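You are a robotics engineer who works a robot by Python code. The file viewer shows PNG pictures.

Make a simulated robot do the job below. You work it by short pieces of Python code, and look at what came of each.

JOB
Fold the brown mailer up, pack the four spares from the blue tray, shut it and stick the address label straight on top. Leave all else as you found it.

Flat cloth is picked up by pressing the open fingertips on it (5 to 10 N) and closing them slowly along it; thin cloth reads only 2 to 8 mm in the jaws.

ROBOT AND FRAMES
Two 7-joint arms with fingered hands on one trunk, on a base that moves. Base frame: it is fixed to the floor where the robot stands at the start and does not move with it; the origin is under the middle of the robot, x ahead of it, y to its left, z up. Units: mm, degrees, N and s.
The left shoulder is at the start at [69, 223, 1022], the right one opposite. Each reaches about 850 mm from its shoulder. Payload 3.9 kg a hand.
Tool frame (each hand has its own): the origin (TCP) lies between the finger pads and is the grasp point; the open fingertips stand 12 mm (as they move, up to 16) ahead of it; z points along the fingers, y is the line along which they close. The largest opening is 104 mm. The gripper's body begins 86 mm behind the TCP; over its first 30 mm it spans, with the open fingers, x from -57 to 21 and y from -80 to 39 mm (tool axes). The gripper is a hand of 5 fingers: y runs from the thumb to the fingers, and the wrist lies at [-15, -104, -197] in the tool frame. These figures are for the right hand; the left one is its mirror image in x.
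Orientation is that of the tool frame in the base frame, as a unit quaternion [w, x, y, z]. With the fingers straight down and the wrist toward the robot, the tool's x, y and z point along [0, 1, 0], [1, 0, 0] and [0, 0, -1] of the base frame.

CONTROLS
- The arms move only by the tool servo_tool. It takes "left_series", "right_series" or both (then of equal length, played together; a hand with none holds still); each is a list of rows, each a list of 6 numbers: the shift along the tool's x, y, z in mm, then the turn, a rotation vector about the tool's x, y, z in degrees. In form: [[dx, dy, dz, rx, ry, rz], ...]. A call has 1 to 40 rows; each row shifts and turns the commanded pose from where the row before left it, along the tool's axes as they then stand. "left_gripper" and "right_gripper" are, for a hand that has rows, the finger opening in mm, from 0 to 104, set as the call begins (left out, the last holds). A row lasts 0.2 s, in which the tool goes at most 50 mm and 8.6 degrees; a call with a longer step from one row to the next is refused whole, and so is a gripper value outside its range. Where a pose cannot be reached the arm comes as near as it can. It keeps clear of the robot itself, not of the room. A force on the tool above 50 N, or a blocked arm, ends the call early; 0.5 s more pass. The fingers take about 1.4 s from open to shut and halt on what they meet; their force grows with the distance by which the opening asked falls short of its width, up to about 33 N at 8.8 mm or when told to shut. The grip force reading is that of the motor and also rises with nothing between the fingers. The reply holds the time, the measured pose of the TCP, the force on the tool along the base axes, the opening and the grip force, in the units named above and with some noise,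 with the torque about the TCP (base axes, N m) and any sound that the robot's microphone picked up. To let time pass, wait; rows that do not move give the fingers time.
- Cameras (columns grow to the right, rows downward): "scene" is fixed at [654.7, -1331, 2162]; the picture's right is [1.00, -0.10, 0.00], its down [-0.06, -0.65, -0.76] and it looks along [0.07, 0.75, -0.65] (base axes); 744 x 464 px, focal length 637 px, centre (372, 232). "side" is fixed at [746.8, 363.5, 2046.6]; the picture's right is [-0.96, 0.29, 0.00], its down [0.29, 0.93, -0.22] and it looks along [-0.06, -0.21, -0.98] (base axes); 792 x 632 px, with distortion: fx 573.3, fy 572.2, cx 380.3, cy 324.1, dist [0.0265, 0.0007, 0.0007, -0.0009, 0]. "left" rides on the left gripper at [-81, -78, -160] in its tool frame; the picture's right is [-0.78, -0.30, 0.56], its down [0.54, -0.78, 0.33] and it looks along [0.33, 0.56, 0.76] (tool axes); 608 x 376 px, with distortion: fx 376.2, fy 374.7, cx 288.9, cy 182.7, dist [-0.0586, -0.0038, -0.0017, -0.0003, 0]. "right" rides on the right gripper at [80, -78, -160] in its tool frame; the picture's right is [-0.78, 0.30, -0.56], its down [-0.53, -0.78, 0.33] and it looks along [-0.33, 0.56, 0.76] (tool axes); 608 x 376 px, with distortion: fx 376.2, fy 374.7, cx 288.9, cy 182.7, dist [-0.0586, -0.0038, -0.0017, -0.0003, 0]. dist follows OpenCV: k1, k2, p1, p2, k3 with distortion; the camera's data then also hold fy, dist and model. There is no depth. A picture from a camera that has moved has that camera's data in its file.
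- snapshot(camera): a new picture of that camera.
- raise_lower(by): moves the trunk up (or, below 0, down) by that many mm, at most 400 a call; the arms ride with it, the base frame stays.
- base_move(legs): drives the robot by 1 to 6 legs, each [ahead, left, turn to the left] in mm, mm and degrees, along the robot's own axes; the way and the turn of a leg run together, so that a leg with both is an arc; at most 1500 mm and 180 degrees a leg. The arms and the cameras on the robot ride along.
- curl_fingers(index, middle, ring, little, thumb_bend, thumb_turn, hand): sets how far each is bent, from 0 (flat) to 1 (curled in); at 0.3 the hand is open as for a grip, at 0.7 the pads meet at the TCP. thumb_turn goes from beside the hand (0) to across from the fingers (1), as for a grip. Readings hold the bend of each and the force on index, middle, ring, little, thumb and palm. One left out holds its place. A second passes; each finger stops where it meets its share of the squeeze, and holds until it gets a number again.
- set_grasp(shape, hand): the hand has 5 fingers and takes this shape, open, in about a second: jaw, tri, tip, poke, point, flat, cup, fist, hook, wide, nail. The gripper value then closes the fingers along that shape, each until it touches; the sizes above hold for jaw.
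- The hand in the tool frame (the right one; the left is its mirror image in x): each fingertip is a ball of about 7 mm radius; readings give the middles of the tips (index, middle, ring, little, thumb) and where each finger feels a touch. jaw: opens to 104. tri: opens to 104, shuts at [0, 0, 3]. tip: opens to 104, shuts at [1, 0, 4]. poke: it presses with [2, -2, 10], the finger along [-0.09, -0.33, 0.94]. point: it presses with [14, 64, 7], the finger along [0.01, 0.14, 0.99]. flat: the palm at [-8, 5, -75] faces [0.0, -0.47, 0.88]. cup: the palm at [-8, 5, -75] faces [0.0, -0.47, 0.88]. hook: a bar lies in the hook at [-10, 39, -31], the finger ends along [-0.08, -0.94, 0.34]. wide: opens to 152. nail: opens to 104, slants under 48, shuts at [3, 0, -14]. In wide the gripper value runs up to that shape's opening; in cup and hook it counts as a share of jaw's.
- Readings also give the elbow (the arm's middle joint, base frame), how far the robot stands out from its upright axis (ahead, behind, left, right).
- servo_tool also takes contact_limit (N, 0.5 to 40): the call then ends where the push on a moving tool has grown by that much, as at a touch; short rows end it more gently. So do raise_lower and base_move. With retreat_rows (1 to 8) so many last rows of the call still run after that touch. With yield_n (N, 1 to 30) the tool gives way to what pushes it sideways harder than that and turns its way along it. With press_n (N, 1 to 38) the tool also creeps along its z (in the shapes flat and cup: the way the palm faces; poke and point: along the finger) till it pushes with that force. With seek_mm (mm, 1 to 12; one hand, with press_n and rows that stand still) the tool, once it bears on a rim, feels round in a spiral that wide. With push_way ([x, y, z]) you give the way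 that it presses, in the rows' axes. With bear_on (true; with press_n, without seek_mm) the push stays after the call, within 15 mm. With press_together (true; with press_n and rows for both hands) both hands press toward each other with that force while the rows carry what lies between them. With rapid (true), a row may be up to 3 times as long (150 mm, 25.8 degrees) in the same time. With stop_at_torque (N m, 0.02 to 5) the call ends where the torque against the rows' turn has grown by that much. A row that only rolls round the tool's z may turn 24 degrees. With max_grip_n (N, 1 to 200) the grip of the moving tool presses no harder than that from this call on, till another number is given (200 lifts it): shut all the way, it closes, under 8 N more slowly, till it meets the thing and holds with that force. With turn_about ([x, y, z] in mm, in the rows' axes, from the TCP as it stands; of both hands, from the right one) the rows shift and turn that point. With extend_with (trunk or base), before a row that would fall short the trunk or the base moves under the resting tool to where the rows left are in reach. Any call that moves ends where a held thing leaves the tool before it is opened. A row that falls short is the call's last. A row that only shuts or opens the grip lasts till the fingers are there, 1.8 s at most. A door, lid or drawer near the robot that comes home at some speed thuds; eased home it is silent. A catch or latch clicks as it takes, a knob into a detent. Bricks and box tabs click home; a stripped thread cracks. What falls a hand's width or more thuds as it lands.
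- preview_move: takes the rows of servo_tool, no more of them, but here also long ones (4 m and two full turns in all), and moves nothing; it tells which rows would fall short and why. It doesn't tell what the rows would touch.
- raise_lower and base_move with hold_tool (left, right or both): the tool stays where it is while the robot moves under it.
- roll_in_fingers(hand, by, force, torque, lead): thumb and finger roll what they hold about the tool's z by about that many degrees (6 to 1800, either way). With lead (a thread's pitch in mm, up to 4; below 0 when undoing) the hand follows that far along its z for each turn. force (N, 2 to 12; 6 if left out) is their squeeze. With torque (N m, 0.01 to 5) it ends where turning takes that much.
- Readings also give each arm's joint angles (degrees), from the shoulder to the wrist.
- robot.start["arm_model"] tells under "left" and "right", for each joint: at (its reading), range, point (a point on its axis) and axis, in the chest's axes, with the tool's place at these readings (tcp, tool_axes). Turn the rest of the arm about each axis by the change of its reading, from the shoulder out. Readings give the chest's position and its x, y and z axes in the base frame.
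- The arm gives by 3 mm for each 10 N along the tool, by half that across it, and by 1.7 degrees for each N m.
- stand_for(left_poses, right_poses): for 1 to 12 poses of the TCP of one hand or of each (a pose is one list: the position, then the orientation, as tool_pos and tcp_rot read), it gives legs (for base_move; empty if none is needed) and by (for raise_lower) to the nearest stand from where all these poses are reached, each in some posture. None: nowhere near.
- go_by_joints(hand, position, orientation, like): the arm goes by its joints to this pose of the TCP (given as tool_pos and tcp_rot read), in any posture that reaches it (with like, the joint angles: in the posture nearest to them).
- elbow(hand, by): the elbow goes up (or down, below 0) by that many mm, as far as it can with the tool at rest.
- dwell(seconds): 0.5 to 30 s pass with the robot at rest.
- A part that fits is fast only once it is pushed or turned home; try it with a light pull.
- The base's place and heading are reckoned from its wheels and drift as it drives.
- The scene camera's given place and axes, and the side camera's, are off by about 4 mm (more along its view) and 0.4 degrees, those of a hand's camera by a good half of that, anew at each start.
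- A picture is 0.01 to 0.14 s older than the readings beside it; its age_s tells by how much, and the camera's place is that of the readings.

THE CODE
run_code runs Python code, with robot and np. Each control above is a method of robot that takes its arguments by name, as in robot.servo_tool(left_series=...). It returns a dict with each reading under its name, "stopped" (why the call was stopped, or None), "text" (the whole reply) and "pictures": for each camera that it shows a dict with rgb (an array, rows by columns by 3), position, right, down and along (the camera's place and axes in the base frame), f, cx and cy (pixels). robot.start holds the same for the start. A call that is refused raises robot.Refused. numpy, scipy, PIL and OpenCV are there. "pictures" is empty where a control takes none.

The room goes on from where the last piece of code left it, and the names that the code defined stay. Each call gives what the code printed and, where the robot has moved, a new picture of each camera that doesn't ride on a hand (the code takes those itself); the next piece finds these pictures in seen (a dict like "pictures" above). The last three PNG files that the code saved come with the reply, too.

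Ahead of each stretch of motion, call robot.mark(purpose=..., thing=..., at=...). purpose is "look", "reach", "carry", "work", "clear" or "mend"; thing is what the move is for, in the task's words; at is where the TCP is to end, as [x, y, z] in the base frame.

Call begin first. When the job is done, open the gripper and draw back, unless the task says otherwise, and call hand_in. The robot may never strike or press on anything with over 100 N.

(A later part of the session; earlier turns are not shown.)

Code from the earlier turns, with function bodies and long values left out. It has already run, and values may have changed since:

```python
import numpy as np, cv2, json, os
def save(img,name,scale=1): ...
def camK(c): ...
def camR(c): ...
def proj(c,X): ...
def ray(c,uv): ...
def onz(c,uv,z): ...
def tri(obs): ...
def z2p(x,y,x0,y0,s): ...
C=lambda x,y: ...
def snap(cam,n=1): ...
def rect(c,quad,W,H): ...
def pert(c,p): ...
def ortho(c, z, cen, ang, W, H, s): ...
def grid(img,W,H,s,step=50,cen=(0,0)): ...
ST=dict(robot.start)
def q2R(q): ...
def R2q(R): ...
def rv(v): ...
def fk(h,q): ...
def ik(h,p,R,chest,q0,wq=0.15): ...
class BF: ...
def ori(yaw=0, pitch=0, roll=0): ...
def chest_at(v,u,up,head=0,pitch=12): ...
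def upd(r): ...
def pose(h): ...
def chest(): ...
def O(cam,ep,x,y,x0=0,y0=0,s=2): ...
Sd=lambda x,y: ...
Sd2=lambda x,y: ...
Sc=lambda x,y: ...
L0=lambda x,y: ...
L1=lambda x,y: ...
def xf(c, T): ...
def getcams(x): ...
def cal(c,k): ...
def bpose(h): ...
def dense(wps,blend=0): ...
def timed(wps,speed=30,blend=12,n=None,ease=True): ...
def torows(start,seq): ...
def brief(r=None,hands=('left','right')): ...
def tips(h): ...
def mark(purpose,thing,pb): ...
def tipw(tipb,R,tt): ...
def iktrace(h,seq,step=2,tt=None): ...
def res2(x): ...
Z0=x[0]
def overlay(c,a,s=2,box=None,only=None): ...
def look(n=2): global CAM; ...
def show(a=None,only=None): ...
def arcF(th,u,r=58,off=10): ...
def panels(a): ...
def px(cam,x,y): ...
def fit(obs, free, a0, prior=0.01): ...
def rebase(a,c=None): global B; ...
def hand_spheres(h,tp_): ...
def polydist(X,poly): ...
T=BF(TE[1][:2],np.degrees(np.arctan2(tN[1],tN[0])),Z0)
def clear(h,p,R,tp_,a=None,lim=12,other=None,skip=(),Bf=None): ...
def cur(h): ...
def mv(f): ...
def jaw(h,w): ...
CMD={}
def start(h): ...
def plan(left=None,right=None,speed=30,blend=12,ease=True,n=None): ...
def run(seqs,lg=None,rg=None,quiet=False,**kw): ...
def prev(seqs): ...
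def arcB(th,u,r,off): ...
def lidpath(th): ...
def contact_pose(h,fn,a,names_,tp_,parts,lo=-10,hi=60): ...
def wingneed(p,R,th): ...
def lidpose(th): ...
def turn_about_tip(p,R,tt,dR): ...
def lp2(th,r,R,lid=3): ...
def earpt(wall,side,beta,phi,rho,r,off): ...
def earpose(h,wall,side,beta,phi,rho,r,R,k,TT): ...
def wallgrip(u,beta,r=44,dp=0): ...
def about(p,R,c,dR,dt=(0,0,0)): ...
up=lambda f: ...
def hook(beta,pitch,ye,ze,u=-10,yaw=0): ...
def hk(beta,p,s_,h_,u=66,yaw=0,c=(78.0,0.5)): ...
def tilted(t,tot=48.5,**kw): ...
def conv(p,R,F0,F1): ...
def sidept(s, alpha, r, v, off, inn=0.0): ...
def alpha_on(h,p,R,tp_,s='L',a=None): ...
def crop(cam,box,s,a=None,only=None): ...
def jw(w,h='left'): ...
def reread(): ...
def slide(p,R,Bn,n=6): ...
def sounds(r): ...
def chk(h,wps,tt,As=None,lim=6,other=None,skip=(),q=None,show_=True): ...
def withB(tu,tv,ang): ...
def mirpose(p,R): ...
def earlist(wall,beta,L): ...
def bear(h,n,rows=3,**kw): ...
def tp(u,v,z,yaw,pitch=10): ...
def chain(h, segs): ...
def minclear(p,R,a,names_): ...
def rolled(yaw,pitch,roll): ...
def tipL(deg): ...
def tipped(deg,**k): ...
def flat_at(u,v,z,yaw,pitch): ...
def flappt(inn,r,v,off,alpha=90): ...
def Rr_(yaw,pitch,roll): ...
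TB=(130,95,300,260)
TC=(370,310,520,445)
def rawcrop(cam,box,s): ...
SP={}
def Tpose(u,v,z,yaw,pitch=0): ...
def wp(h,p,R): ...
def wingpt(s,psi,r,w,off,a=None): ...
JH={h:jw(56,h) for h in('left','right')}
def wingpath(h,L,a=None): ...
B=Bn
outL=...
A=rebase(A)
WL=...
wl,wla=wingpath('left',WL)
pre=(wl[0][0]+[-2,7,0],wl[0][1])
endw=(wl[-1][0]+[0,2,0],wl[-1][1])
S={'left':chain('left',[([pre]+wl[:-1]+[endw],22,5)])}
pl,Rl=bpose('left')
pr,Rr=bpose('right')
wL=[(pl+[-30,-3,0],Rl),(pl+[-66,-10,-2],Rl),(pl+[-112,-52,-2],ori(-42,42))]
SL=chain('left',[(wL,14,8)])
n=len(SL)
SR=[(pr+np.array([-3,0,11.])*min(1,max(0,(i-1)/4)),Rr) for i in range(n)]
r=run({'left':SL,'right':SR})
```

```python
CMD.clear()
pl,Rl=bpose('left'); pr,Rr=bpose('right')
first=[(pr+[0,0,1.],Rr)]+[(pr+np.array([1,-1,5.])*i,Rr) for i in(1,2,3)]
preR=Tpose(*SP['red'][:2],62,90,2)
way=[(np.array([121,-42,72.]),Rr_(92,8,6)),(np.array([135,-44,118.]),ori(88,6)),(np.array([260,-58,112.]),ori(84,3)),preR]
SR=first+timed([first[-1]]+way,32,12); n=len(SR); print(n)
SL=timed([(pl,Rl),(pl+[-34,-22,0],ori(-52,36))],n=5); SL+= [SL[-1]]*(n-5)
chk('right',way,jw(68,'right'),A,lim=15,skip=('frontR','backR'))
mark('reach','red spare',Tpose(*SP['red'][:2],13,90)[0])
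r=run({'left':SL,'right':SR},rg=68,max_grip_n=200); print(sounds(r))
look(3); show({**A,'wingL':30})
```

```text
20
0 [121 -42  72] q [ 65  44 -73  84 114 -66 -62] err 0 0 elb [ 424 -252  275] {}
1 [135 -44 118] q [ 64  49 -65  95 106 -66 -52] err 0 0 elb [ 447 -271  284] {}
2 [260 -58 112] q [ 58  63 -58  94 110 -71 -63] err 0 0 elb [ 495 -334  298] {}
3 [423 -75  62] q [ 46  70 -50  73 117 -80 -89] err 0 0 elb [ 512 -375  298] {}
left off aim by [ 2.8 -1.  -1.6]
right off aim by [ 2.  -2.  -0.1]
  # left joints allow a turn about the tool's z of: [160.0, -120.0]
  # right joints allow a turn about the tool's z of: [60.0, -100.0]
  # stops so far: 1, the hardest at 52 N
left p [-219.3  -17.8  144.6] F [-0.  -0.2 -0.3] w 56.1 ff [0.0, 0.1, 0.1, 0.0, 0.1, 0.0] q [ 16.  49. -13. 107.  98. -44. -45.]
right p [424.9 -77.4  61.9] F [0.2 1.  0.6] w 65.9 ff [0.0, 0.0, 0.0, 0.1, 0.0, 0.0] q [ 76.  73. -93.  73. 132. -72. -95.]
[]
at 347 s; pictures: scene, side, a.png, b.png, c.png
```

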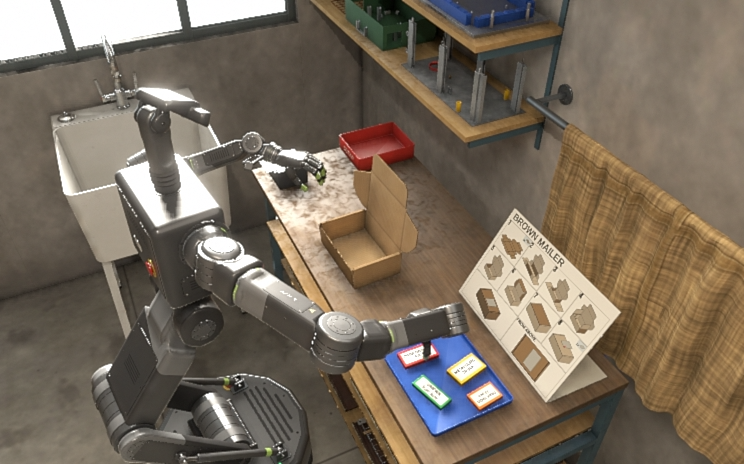

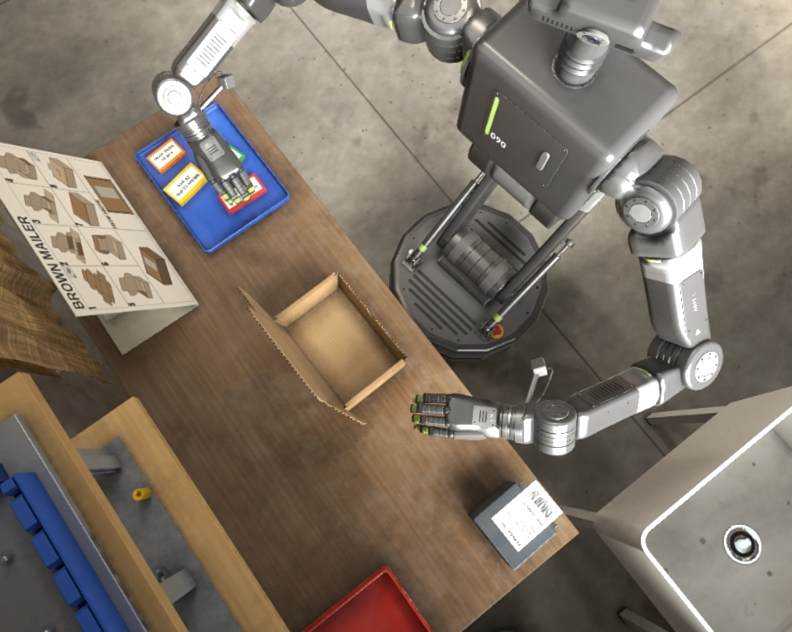

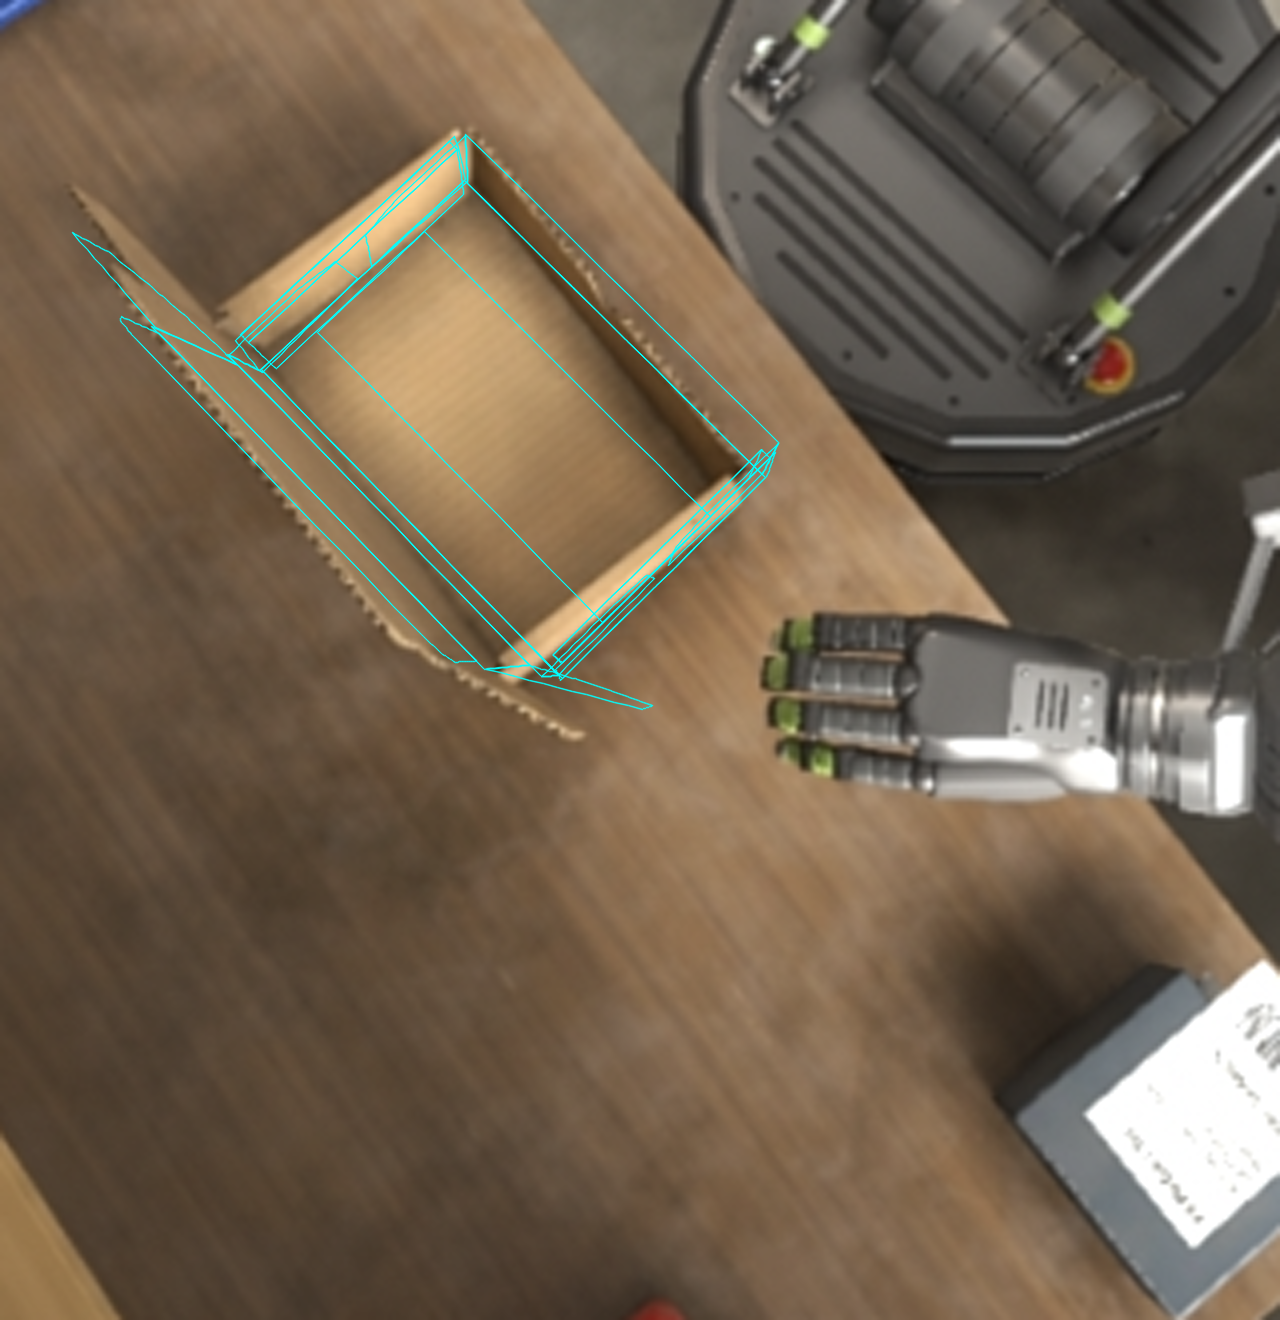

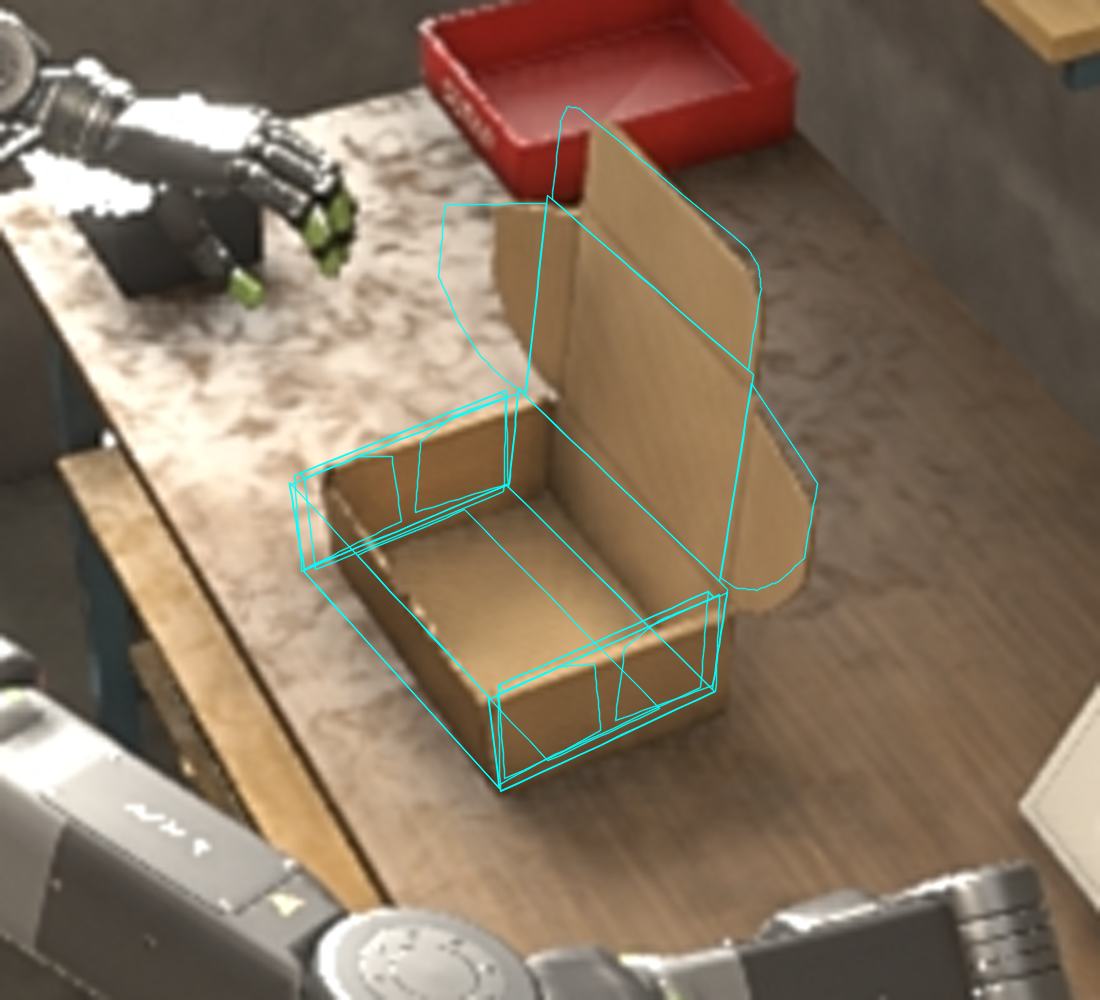

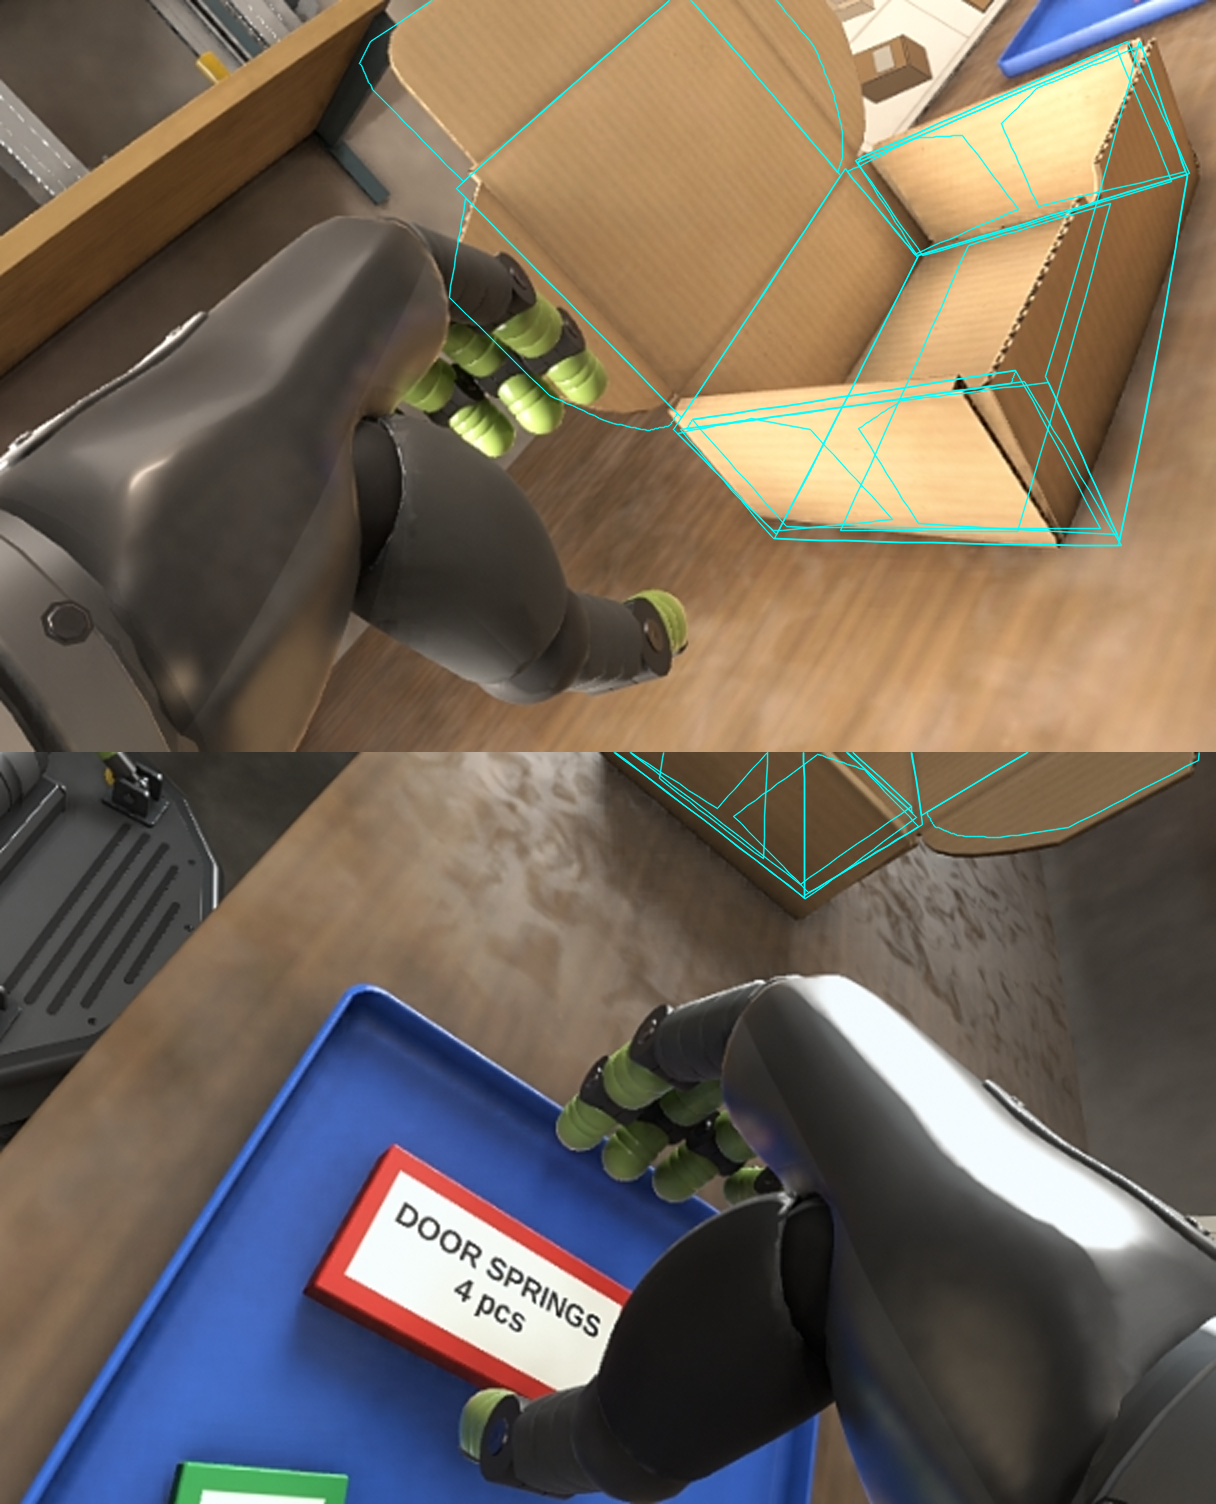

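```python
obs=[('side','sideR',1,457,128),('side','sideR',2,216,310),('side','sideL',1,742,488),('side','sideL',2,514,683),('side','wingR',5,71,187),('side','wingL',5,578,740),
     ('scene','wingL',5,497,206),('scene','base',1,504,793),('scene','base',2,722,712),('left','base',0,1058,546),('right','base',2,801,916)]
A1=fit(obs,['du','dv','yaw','back','wingL'],{**A,'yaw':-6,'wingL':22,'lid':0})
A=rebase(A1); print('box in T',T.l(B.w([0,0,0])).round(), B.ang-T.ang)
def sp_poly(n,z=None):
    cu,cv_,a,l,w,zt=SP[n]; ca,sa=np.cos(np.radians(a)),np.sin(np.radians(a))
    return T.w([[cu+ca*sx*w/2-sa*sy*l/2,cv_+sa*sx*w/2+ca*sy*l/2,zt if z is None else z] for sx,sy in[(-1,-1),(-1,1),(1,1),(1,-1)]])
def drawp(img,c,polys,s=2,x0=0,y0=0,col=(255,255,0)):
    for poly in polys:
        pp=np.vstack([np.linspace(poly[i],poly[(i+1)%len(poly)],10) for i in range(len(poly))])
        Y=(pp-c['position'])@camR(c).T; ok=(Y[:,2]>20)&(np.hypot(Y[:,0],Y[:,1])<1.3*Y[:,2]); uv=(proj(c,pp)-[x0,y0]+0.5)*s-0.5
        for i in range(len(uv)-1):
            if ok[i] and ok[i+1]: cv2.line(img,tuple(int(round(t)) for t in uv[i]),tuple(int(round(t)) for t in uv[i+1]),col,1,cv2.LINE_AA)
    return img
show(A)
save(drawp(crop('right',None,2),CAM['right'],[sp_poly(n) for n in SP]+[sp_poly('red',0)]),'c.png')
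```

```text
{'front': 85.5, 'du': 8.0, 'dv': 8.7, 'yaw': -5.5, 'back': 84.9, 'lid': 0, 'frontL': 90, 'frontR': 90, 'rx': 0, 'dz': 0, 'wingL': 20.1, 'backL': 90, 'ry': -0.2, 'sideL': 90, 'sideR': 90, 'inL': 180, 'spL': 0, 'wingR': 0, 'backR': 90, 'inR': 180, 'spR': 0}
res [1.3 1.6 2.5 3.4 0.  0.2 1.5 1.2 1.  2.1 2.3]
frame [756.  129.8 823.7] 22.6
box in T [595. 159.   0.] 2.5
at 347 s; pictures: a.png, b.png, c.png
```

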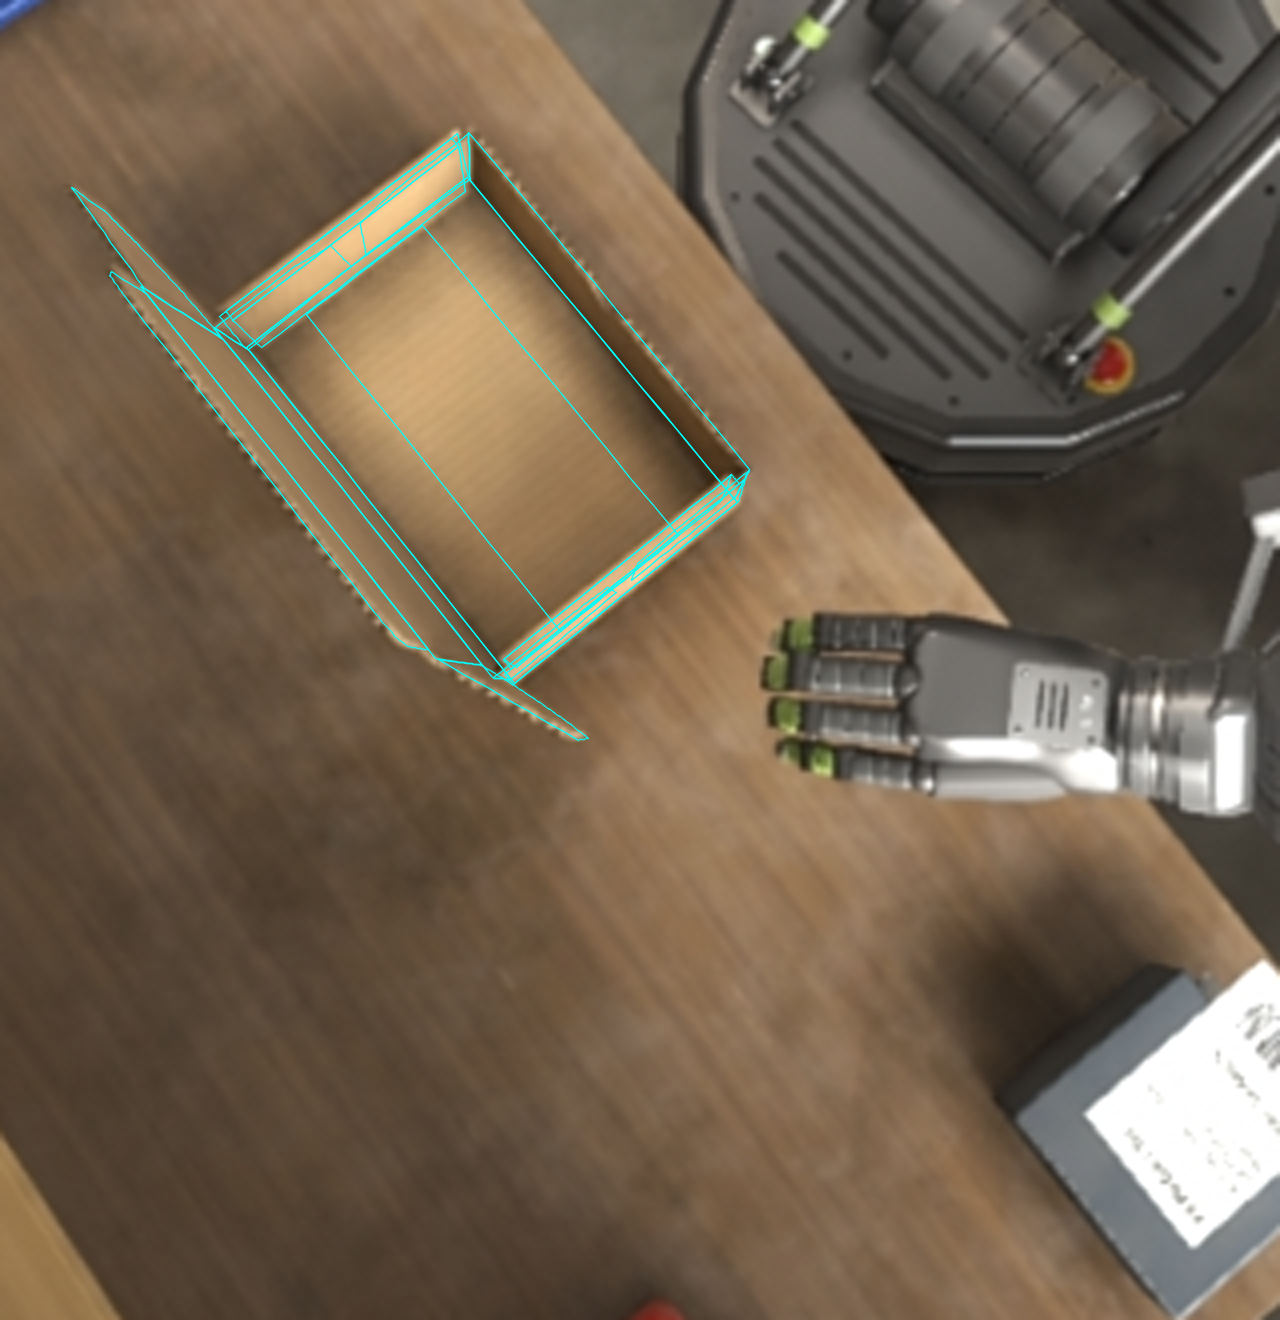

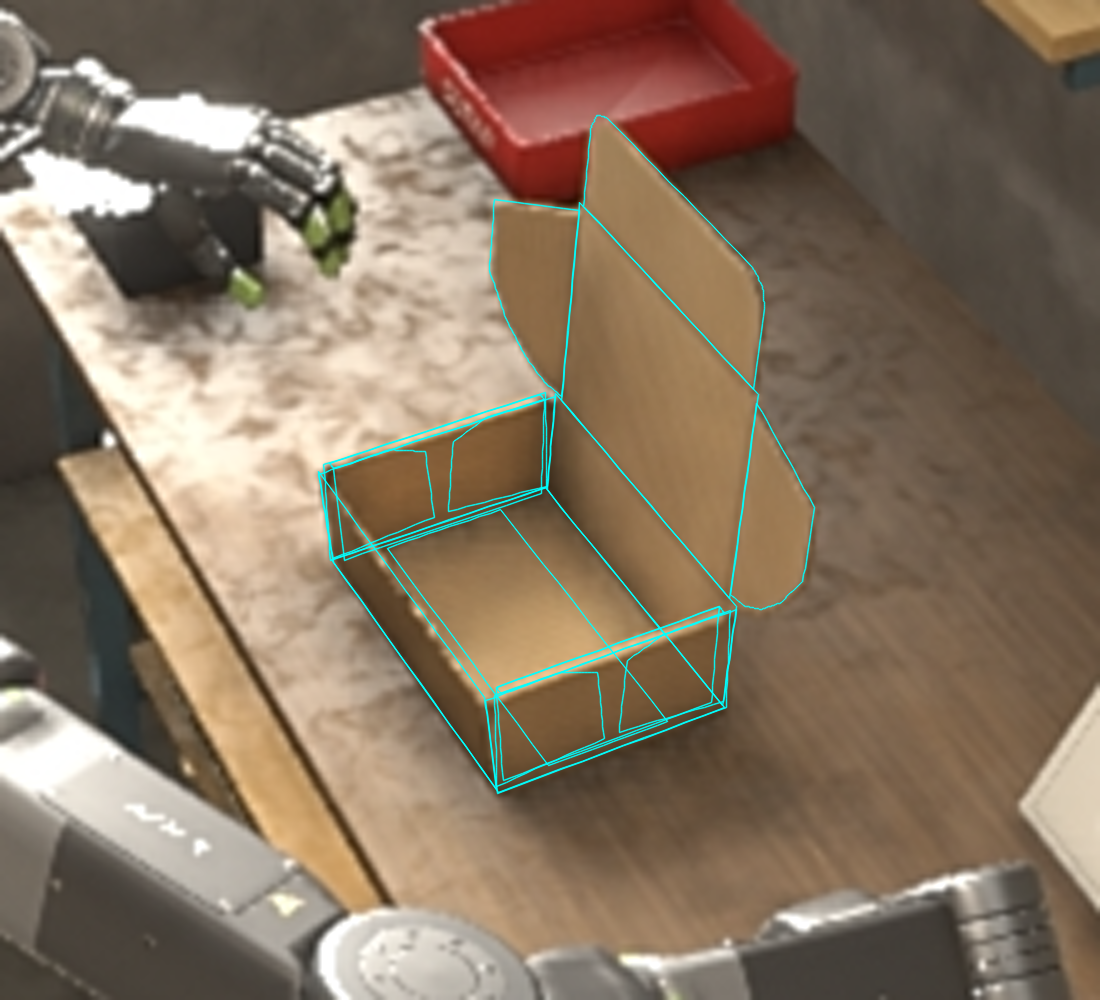

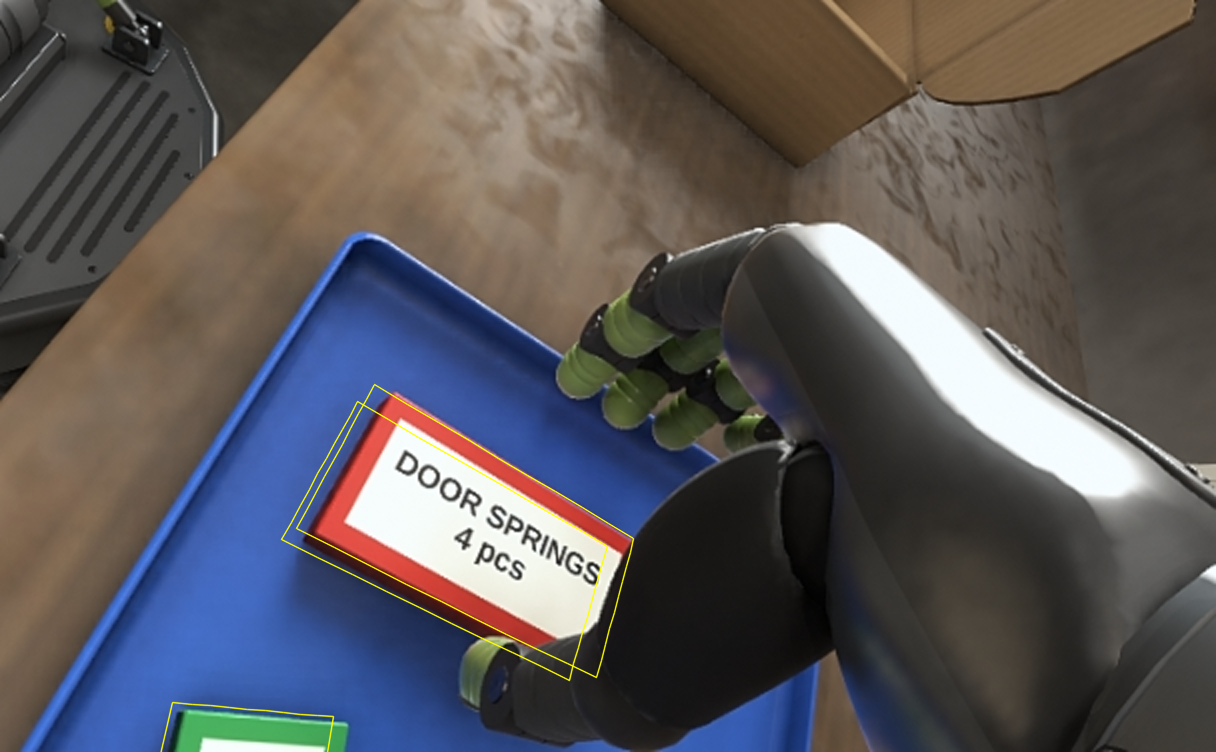

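```python
c=CAM['right']
def hp(x,y): return z2p(x,y,0,0,2)
for nm,xy,i in(('red',(396,393),0),('red',(316,535),3),('green',(186,710),0),('green',(347,723),1)):
    Xm=T.l(sp_poly(nm)[i]); print(nm,i,'model',Xm.round(1),[T.l(onz(c,hp(*xy),Z0+z)[0]).round(1).tolist() for z in(10,13,16)])
X,e=tri([(c,hp(396,393)),(CAM['scene'],z2p(215,350,TC[0],TC[1],8))]); print(T.l(X).round(1),e)
X,e=tri([(c,hp(316,535)),(CAM['scene'],z2p(282,458,TC[0],TC[1],8))]); print(T.l(X).round(1),e)
X,e=tri([(c,hp(186,710)),(CAM['scene'],z2p(336,585,TC[0],TC[1],8)),(CAM['side'],z2p(803,425,TB[0],TB[1],7))]); print(T.l(X).round(1),e)
X,e=tri([(c,hp(347,723)),(CAM['scene'],z2p(418,514,TC[0],TC[1],8)),(CAM['side'],z2p(730,510,TB[0],TB[1],7))]); print(T.l(X).round(1),e)
X,e=tri([(c,hp(360,236)),(CAM['scene'],z2p(65,290,TC[0],TC[1],8)),(CAM['side'],z2p(1120,715,TB[0],TB[1],7))]); print('tray',T.l(X).round(1),e)
save(rawcrop('right',(130,180,290,330),7),'c.png')
```

```text
red 0 model [993.7  82.4  15.3] [[989.6, 90.2, 10.0], [991.2, 89.7, 13.0], [992.8, 89.2, 16.0]]
red 3 model [1041.9   82.5   15.3] [[1039.5, 88.9, 10.0], [1040.4, 88.4, 13.0], [1041.3, 87.9, 16.0]]
green 0 model [1089.9   76.9   12.1] [[1090.2, 80.8, 10.0], [1090.4, 80.4, 13.0], [1090.5, 80.0, 16.0]]
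green 1 model [1079.1  113.4   12.1] [[1079.1, 118.1, 10.0], [1079.4, 117.2, 13.0], [1079.7, 116.3, 16.0]]
[978.3  92.8  -9. ] [1.9, 0.5]
[1037.3   87.6    6.3] [4.1, 0.9]
[1090.3   78.3   11.2] [5.1, 0.8, 0.2]
[1078.7  114.5   12.9] [5.3, 1.0, 0.1]
tray [945.2  53.5   7.8] [3.6, 0.5, 0.5]
at 347 s; pictures: c.png
```

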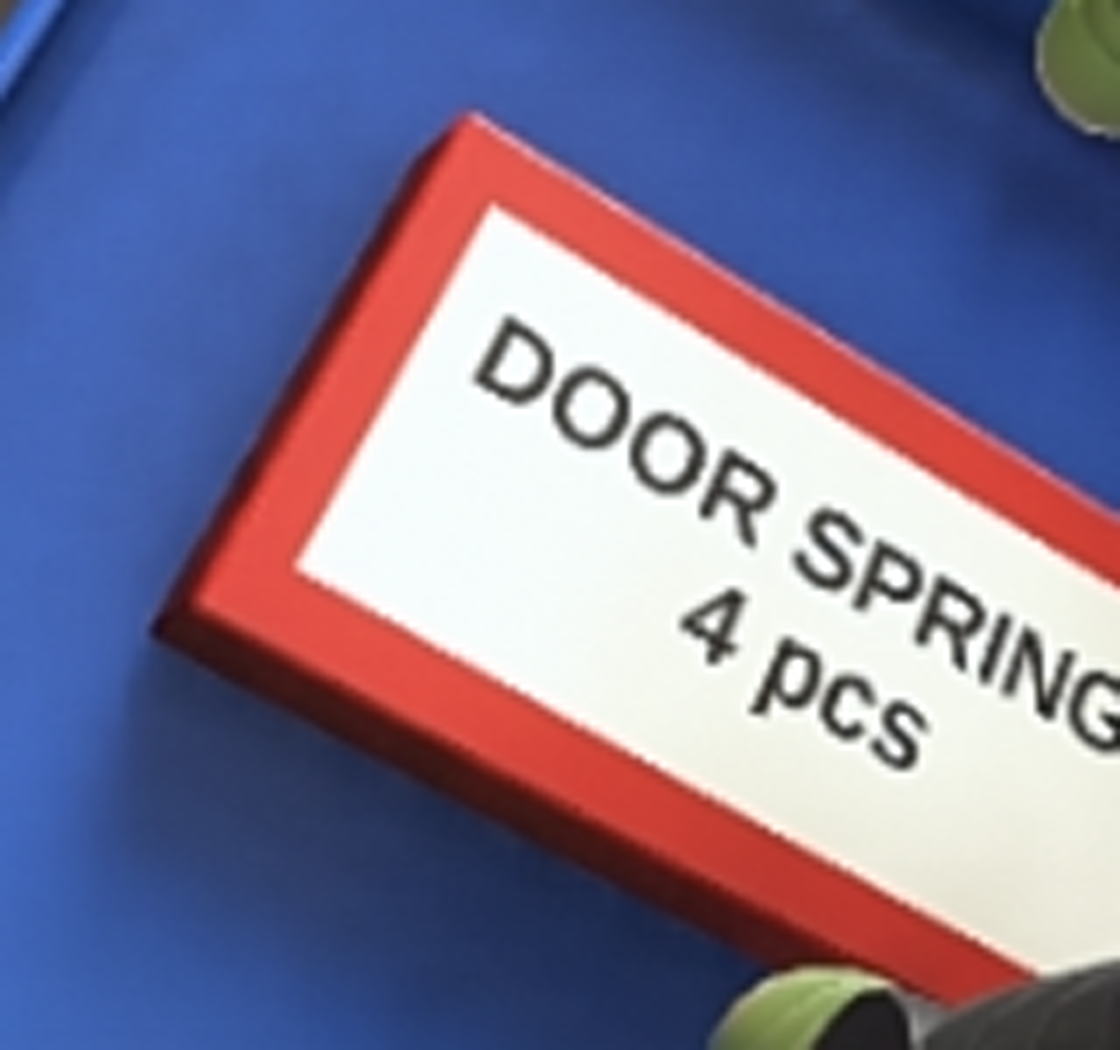

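```python
for n in SP: SP[n][1]+=2.5
def touchdown(h,n=3,rows=2):
    p,R=bpose(h); r=upd(robot.servo_tool(**{h+'_series':[[0]*6]*rows},press_n=n,push_way=list(R.T@np.array([0,0,-1.])))); CMD.pop(h,None); return r
def grip(h,w,n,rows=1,**k):
    r=upd(robot.servo_tool(**{h+'_series':[[0]*6]*rows,h+'_gripper':w},max_grip_n=n,**k)); CMD.pop(h,None); return r
def Ttips(h): return T.l(B.w(tips(h)))
g=Tpose(*SP['red'][:2],17.5,90,2)
mark('reach','red spare',g[0])
r=run({'right':timed([start('right'),g],n=4)},quiet=True); print(T.l(B.w(bpose('right')[0])).round(1),ST['right_finger forces'])
r=touchdown('right'); brief(r,['right']); print(Ttips('right').round(1))
```

```text
[1015.9  135.2   17.6] [0.0, 0.0, 0.0, 0.0, 0.0, 0.0]
  # left_mean force: [-0.19, -0.51, 0.25]
  # right_mean force: [0.21, 0.14, -0.01]
  # right joints allow a turn about the tool's z of: [50.0, -100.0]
  # stops so far: 1, the hardest at 52 N
right p [419.6 -41.8  14.9] F [-0.3  0.1  0.1] w 65.9 ff [0.0, 0.0, 0.0, 0.1, 0.0, 0.0] q [  72.   69.  -95.   68.  135.  -67. -101.]
[[ 974.5  129.7   12.8]
 [ 974.2  146.    12. ]
 [ 974.9  162.    15.8]
 [ 974.1  178.2   28.3]
 [1057.9  134.7   11.1]]
at 349 s; pictures: scene, side
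```

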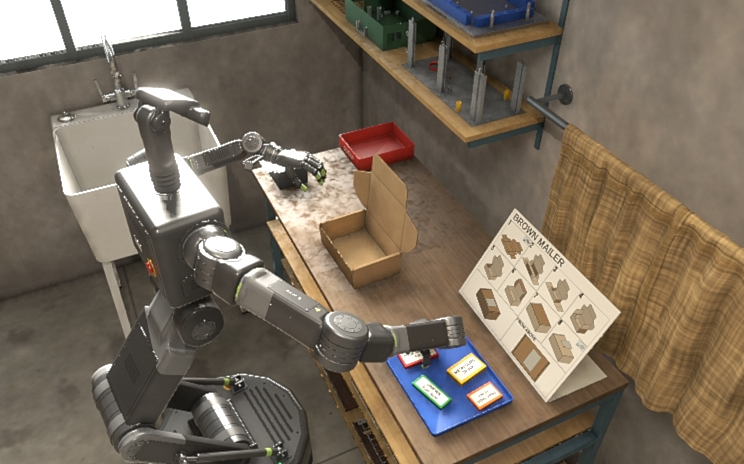

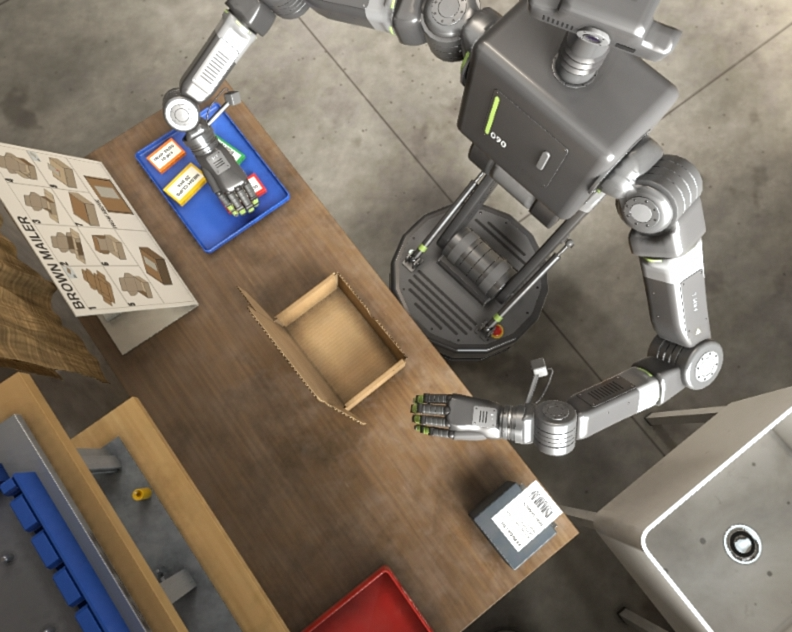

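```python
r=touchdown('right',3,4); brief(r,['right']); print(Ttips('right').round(1))
if max(ST['right_finger forces'])>0.6:
    r=grip('right',0,12,rows=1); brief(r,['right']); print(Ttips('right').round(1))
    look(2); save(drawp(crop('right',None,2),CAM['right'],[sp_poly(n) for n in SP]),'c.png')
```

```text
# left_mean force: [0.15, -0.03, -0.16]
  # right_mean force: [-0.08, -0.04, 1.27]
  # right_touch: [-, -, -, -, [4.6, -47.4, 11.0]]
  # right joints allow a turn about the tool's z of: [50.0, -100.0]
  # stops so far: 1, the hardest at 52 N
right p [419.9 -42.7  10.9] F [ 0.2 -0.6  4.3] w 66.4 ff [0.0, 0.0, 0.0, 0.2, 4.2, 0.1] q [  71.   69.  -95.   68.  135.  -67. -101.]
[[ 974.9  128.8    8.7]
 [ 974.6  145.1    8. ]
 [ 975.3  161.1   11.8]
 [ 974.5  177.2   24.4]
 [1059.7  133.4    6.5]]
  # left_mean force: [0.02, 0.05, -0.06]
  # right_mean force: [0.35, -1.15, 4.42]
  # right_touch: [[5.9, 19.6, 4.6], [-11.0, 20.3, 4.5], [-27.0, 20.2, 1.4], -, [1.7, -33.0, 5.9]]
  # right joints allow a turn about the tool's z of: [50.0, -100.0]
  # stops so far: 1, the hardest at 52 N
right p [419.1 -43.2  12.4] F [1.6 0.4 5.7] w 43.2 ff [4.2, 1.3, 2.3, 0.1, 12.8, 0.0] q [  71.   69.  -95.   68.  135.  -67. -101.]
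[[ 989.9  128.     9.2]
 [ 990.2  144.9    9.7]
 [ 990.3  160.5   12.8]
 [ 992.3  175.7   24.9]
 [1050.3  133.5    8.4]]
at 352 s; pictures: scene, side, c.png
```

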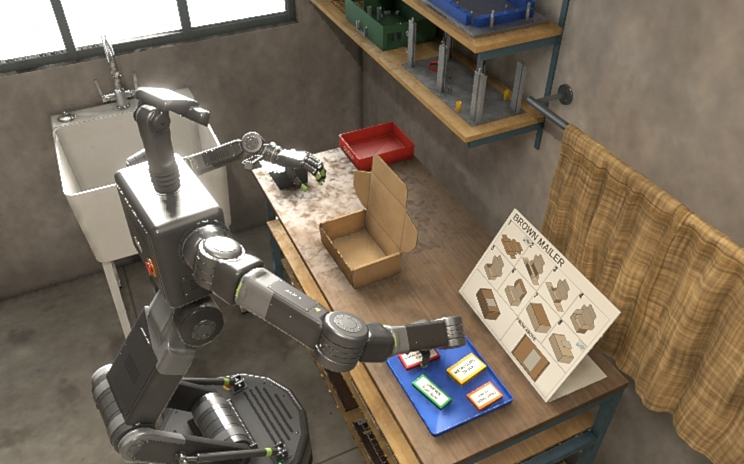

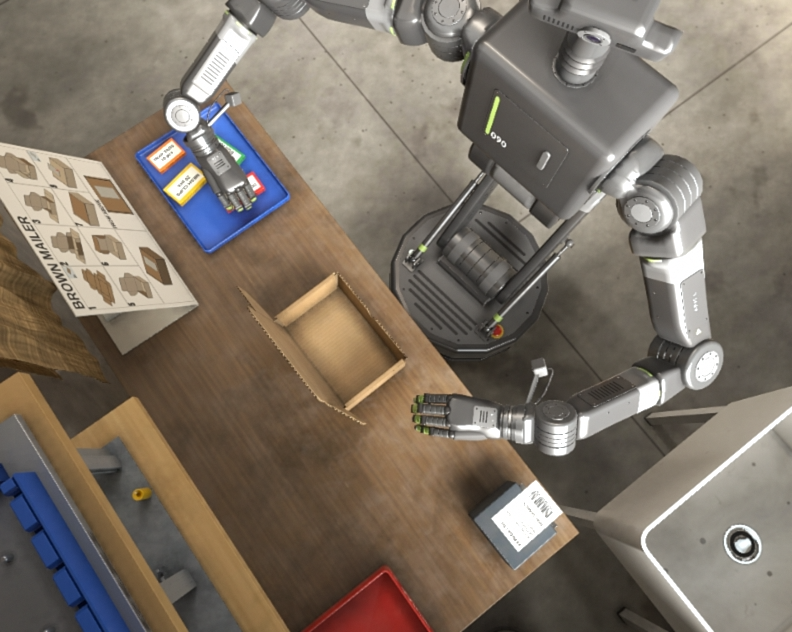

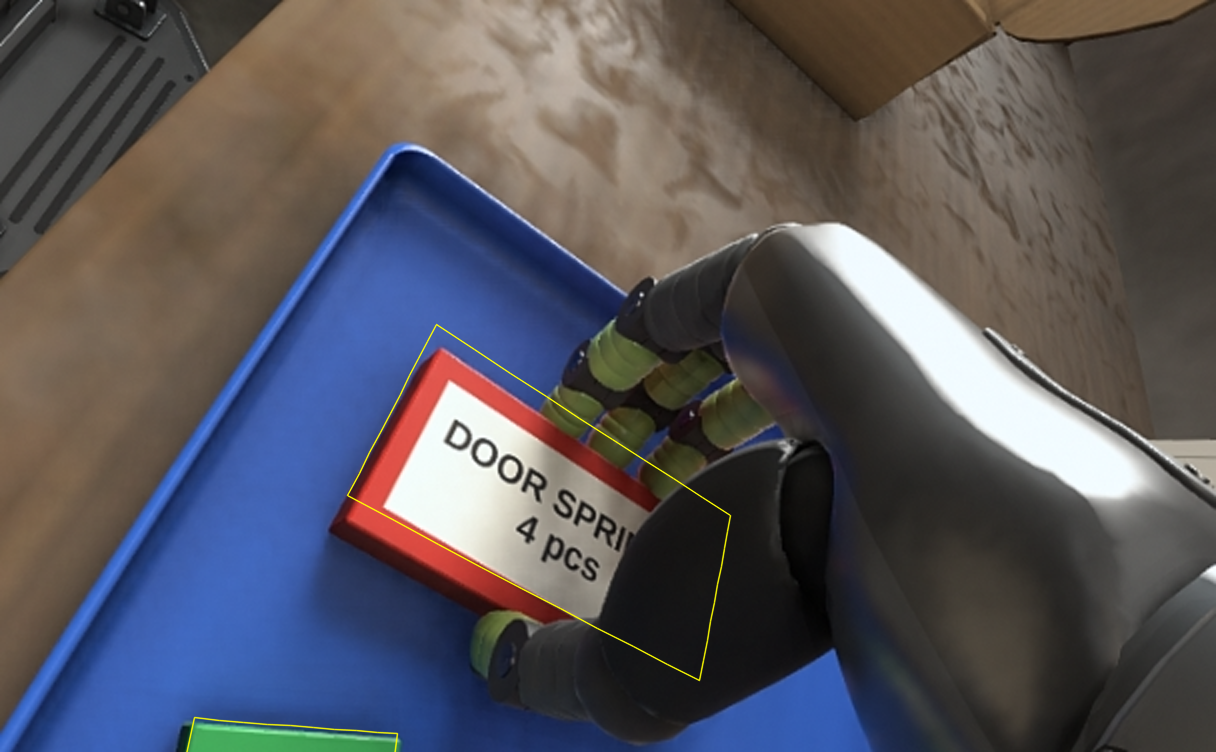

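```python
CMD.pop('right',None)
p,R=bpose('right'); Rp=ori(90,2)
way=[(p+[0,0,30],R),(p+[-70,6,104],R),(np.array([60,0,122.]),Rp),(np.array([-30,0,112.]),Rp),(np.array([-38,0,80.]),Rp),(np.array([-38,0,34.]),Rp)]
S=timed([(p,R)]+way,36,14); print(len(S))
J=np.array(ST['right_fingertips'])
for w in S[::2]+[(np.array([-38,0,14.5]),Rp)]: 
    c=clear('right',*w,J,A,lim=12,skip=('frontR','backR','frontL','backL','table','tray','base'))
    if c: print(w[0].round(),c)
print('min z over wall',min(w[0][2] for w in S if 60<w[0][0]<170))
mark('carry','red spare',[-38,0,14.5])
r=run({'right':S+[S[-1]]*2}); print(sounds(r))
look(2); show(A)
```

```text
19
min z over wall 119.90306653656548
  # left_mean force: [-0.12, -0.01, -0.3]
  # right_mean force: [-0.15, -0.1, -0.32]
  # right_touch: [[6.4, 21.3, 3.6], [-11.1, 20.8, 4.3], [-27.4, 21.7, 0.8], -, [-0.5, -29.2, 2.9]]
  # right joints allow a turn about the tool's z of: [10.0, -60.0]
  # stops so far: 1, the hardest at 52 N
right p [-36.5  -1.8  34.9] F [ 0.1 -0.5 -0.8] w 41.6 ff [6.2, 3.5, 3.1, 0.0, 12.6, 0.1] q [ 79.  22. -99.  73. 111. -42. -46.]
[]
at 357 s; pictures: scene, side, a.png, b.png, c.png
```

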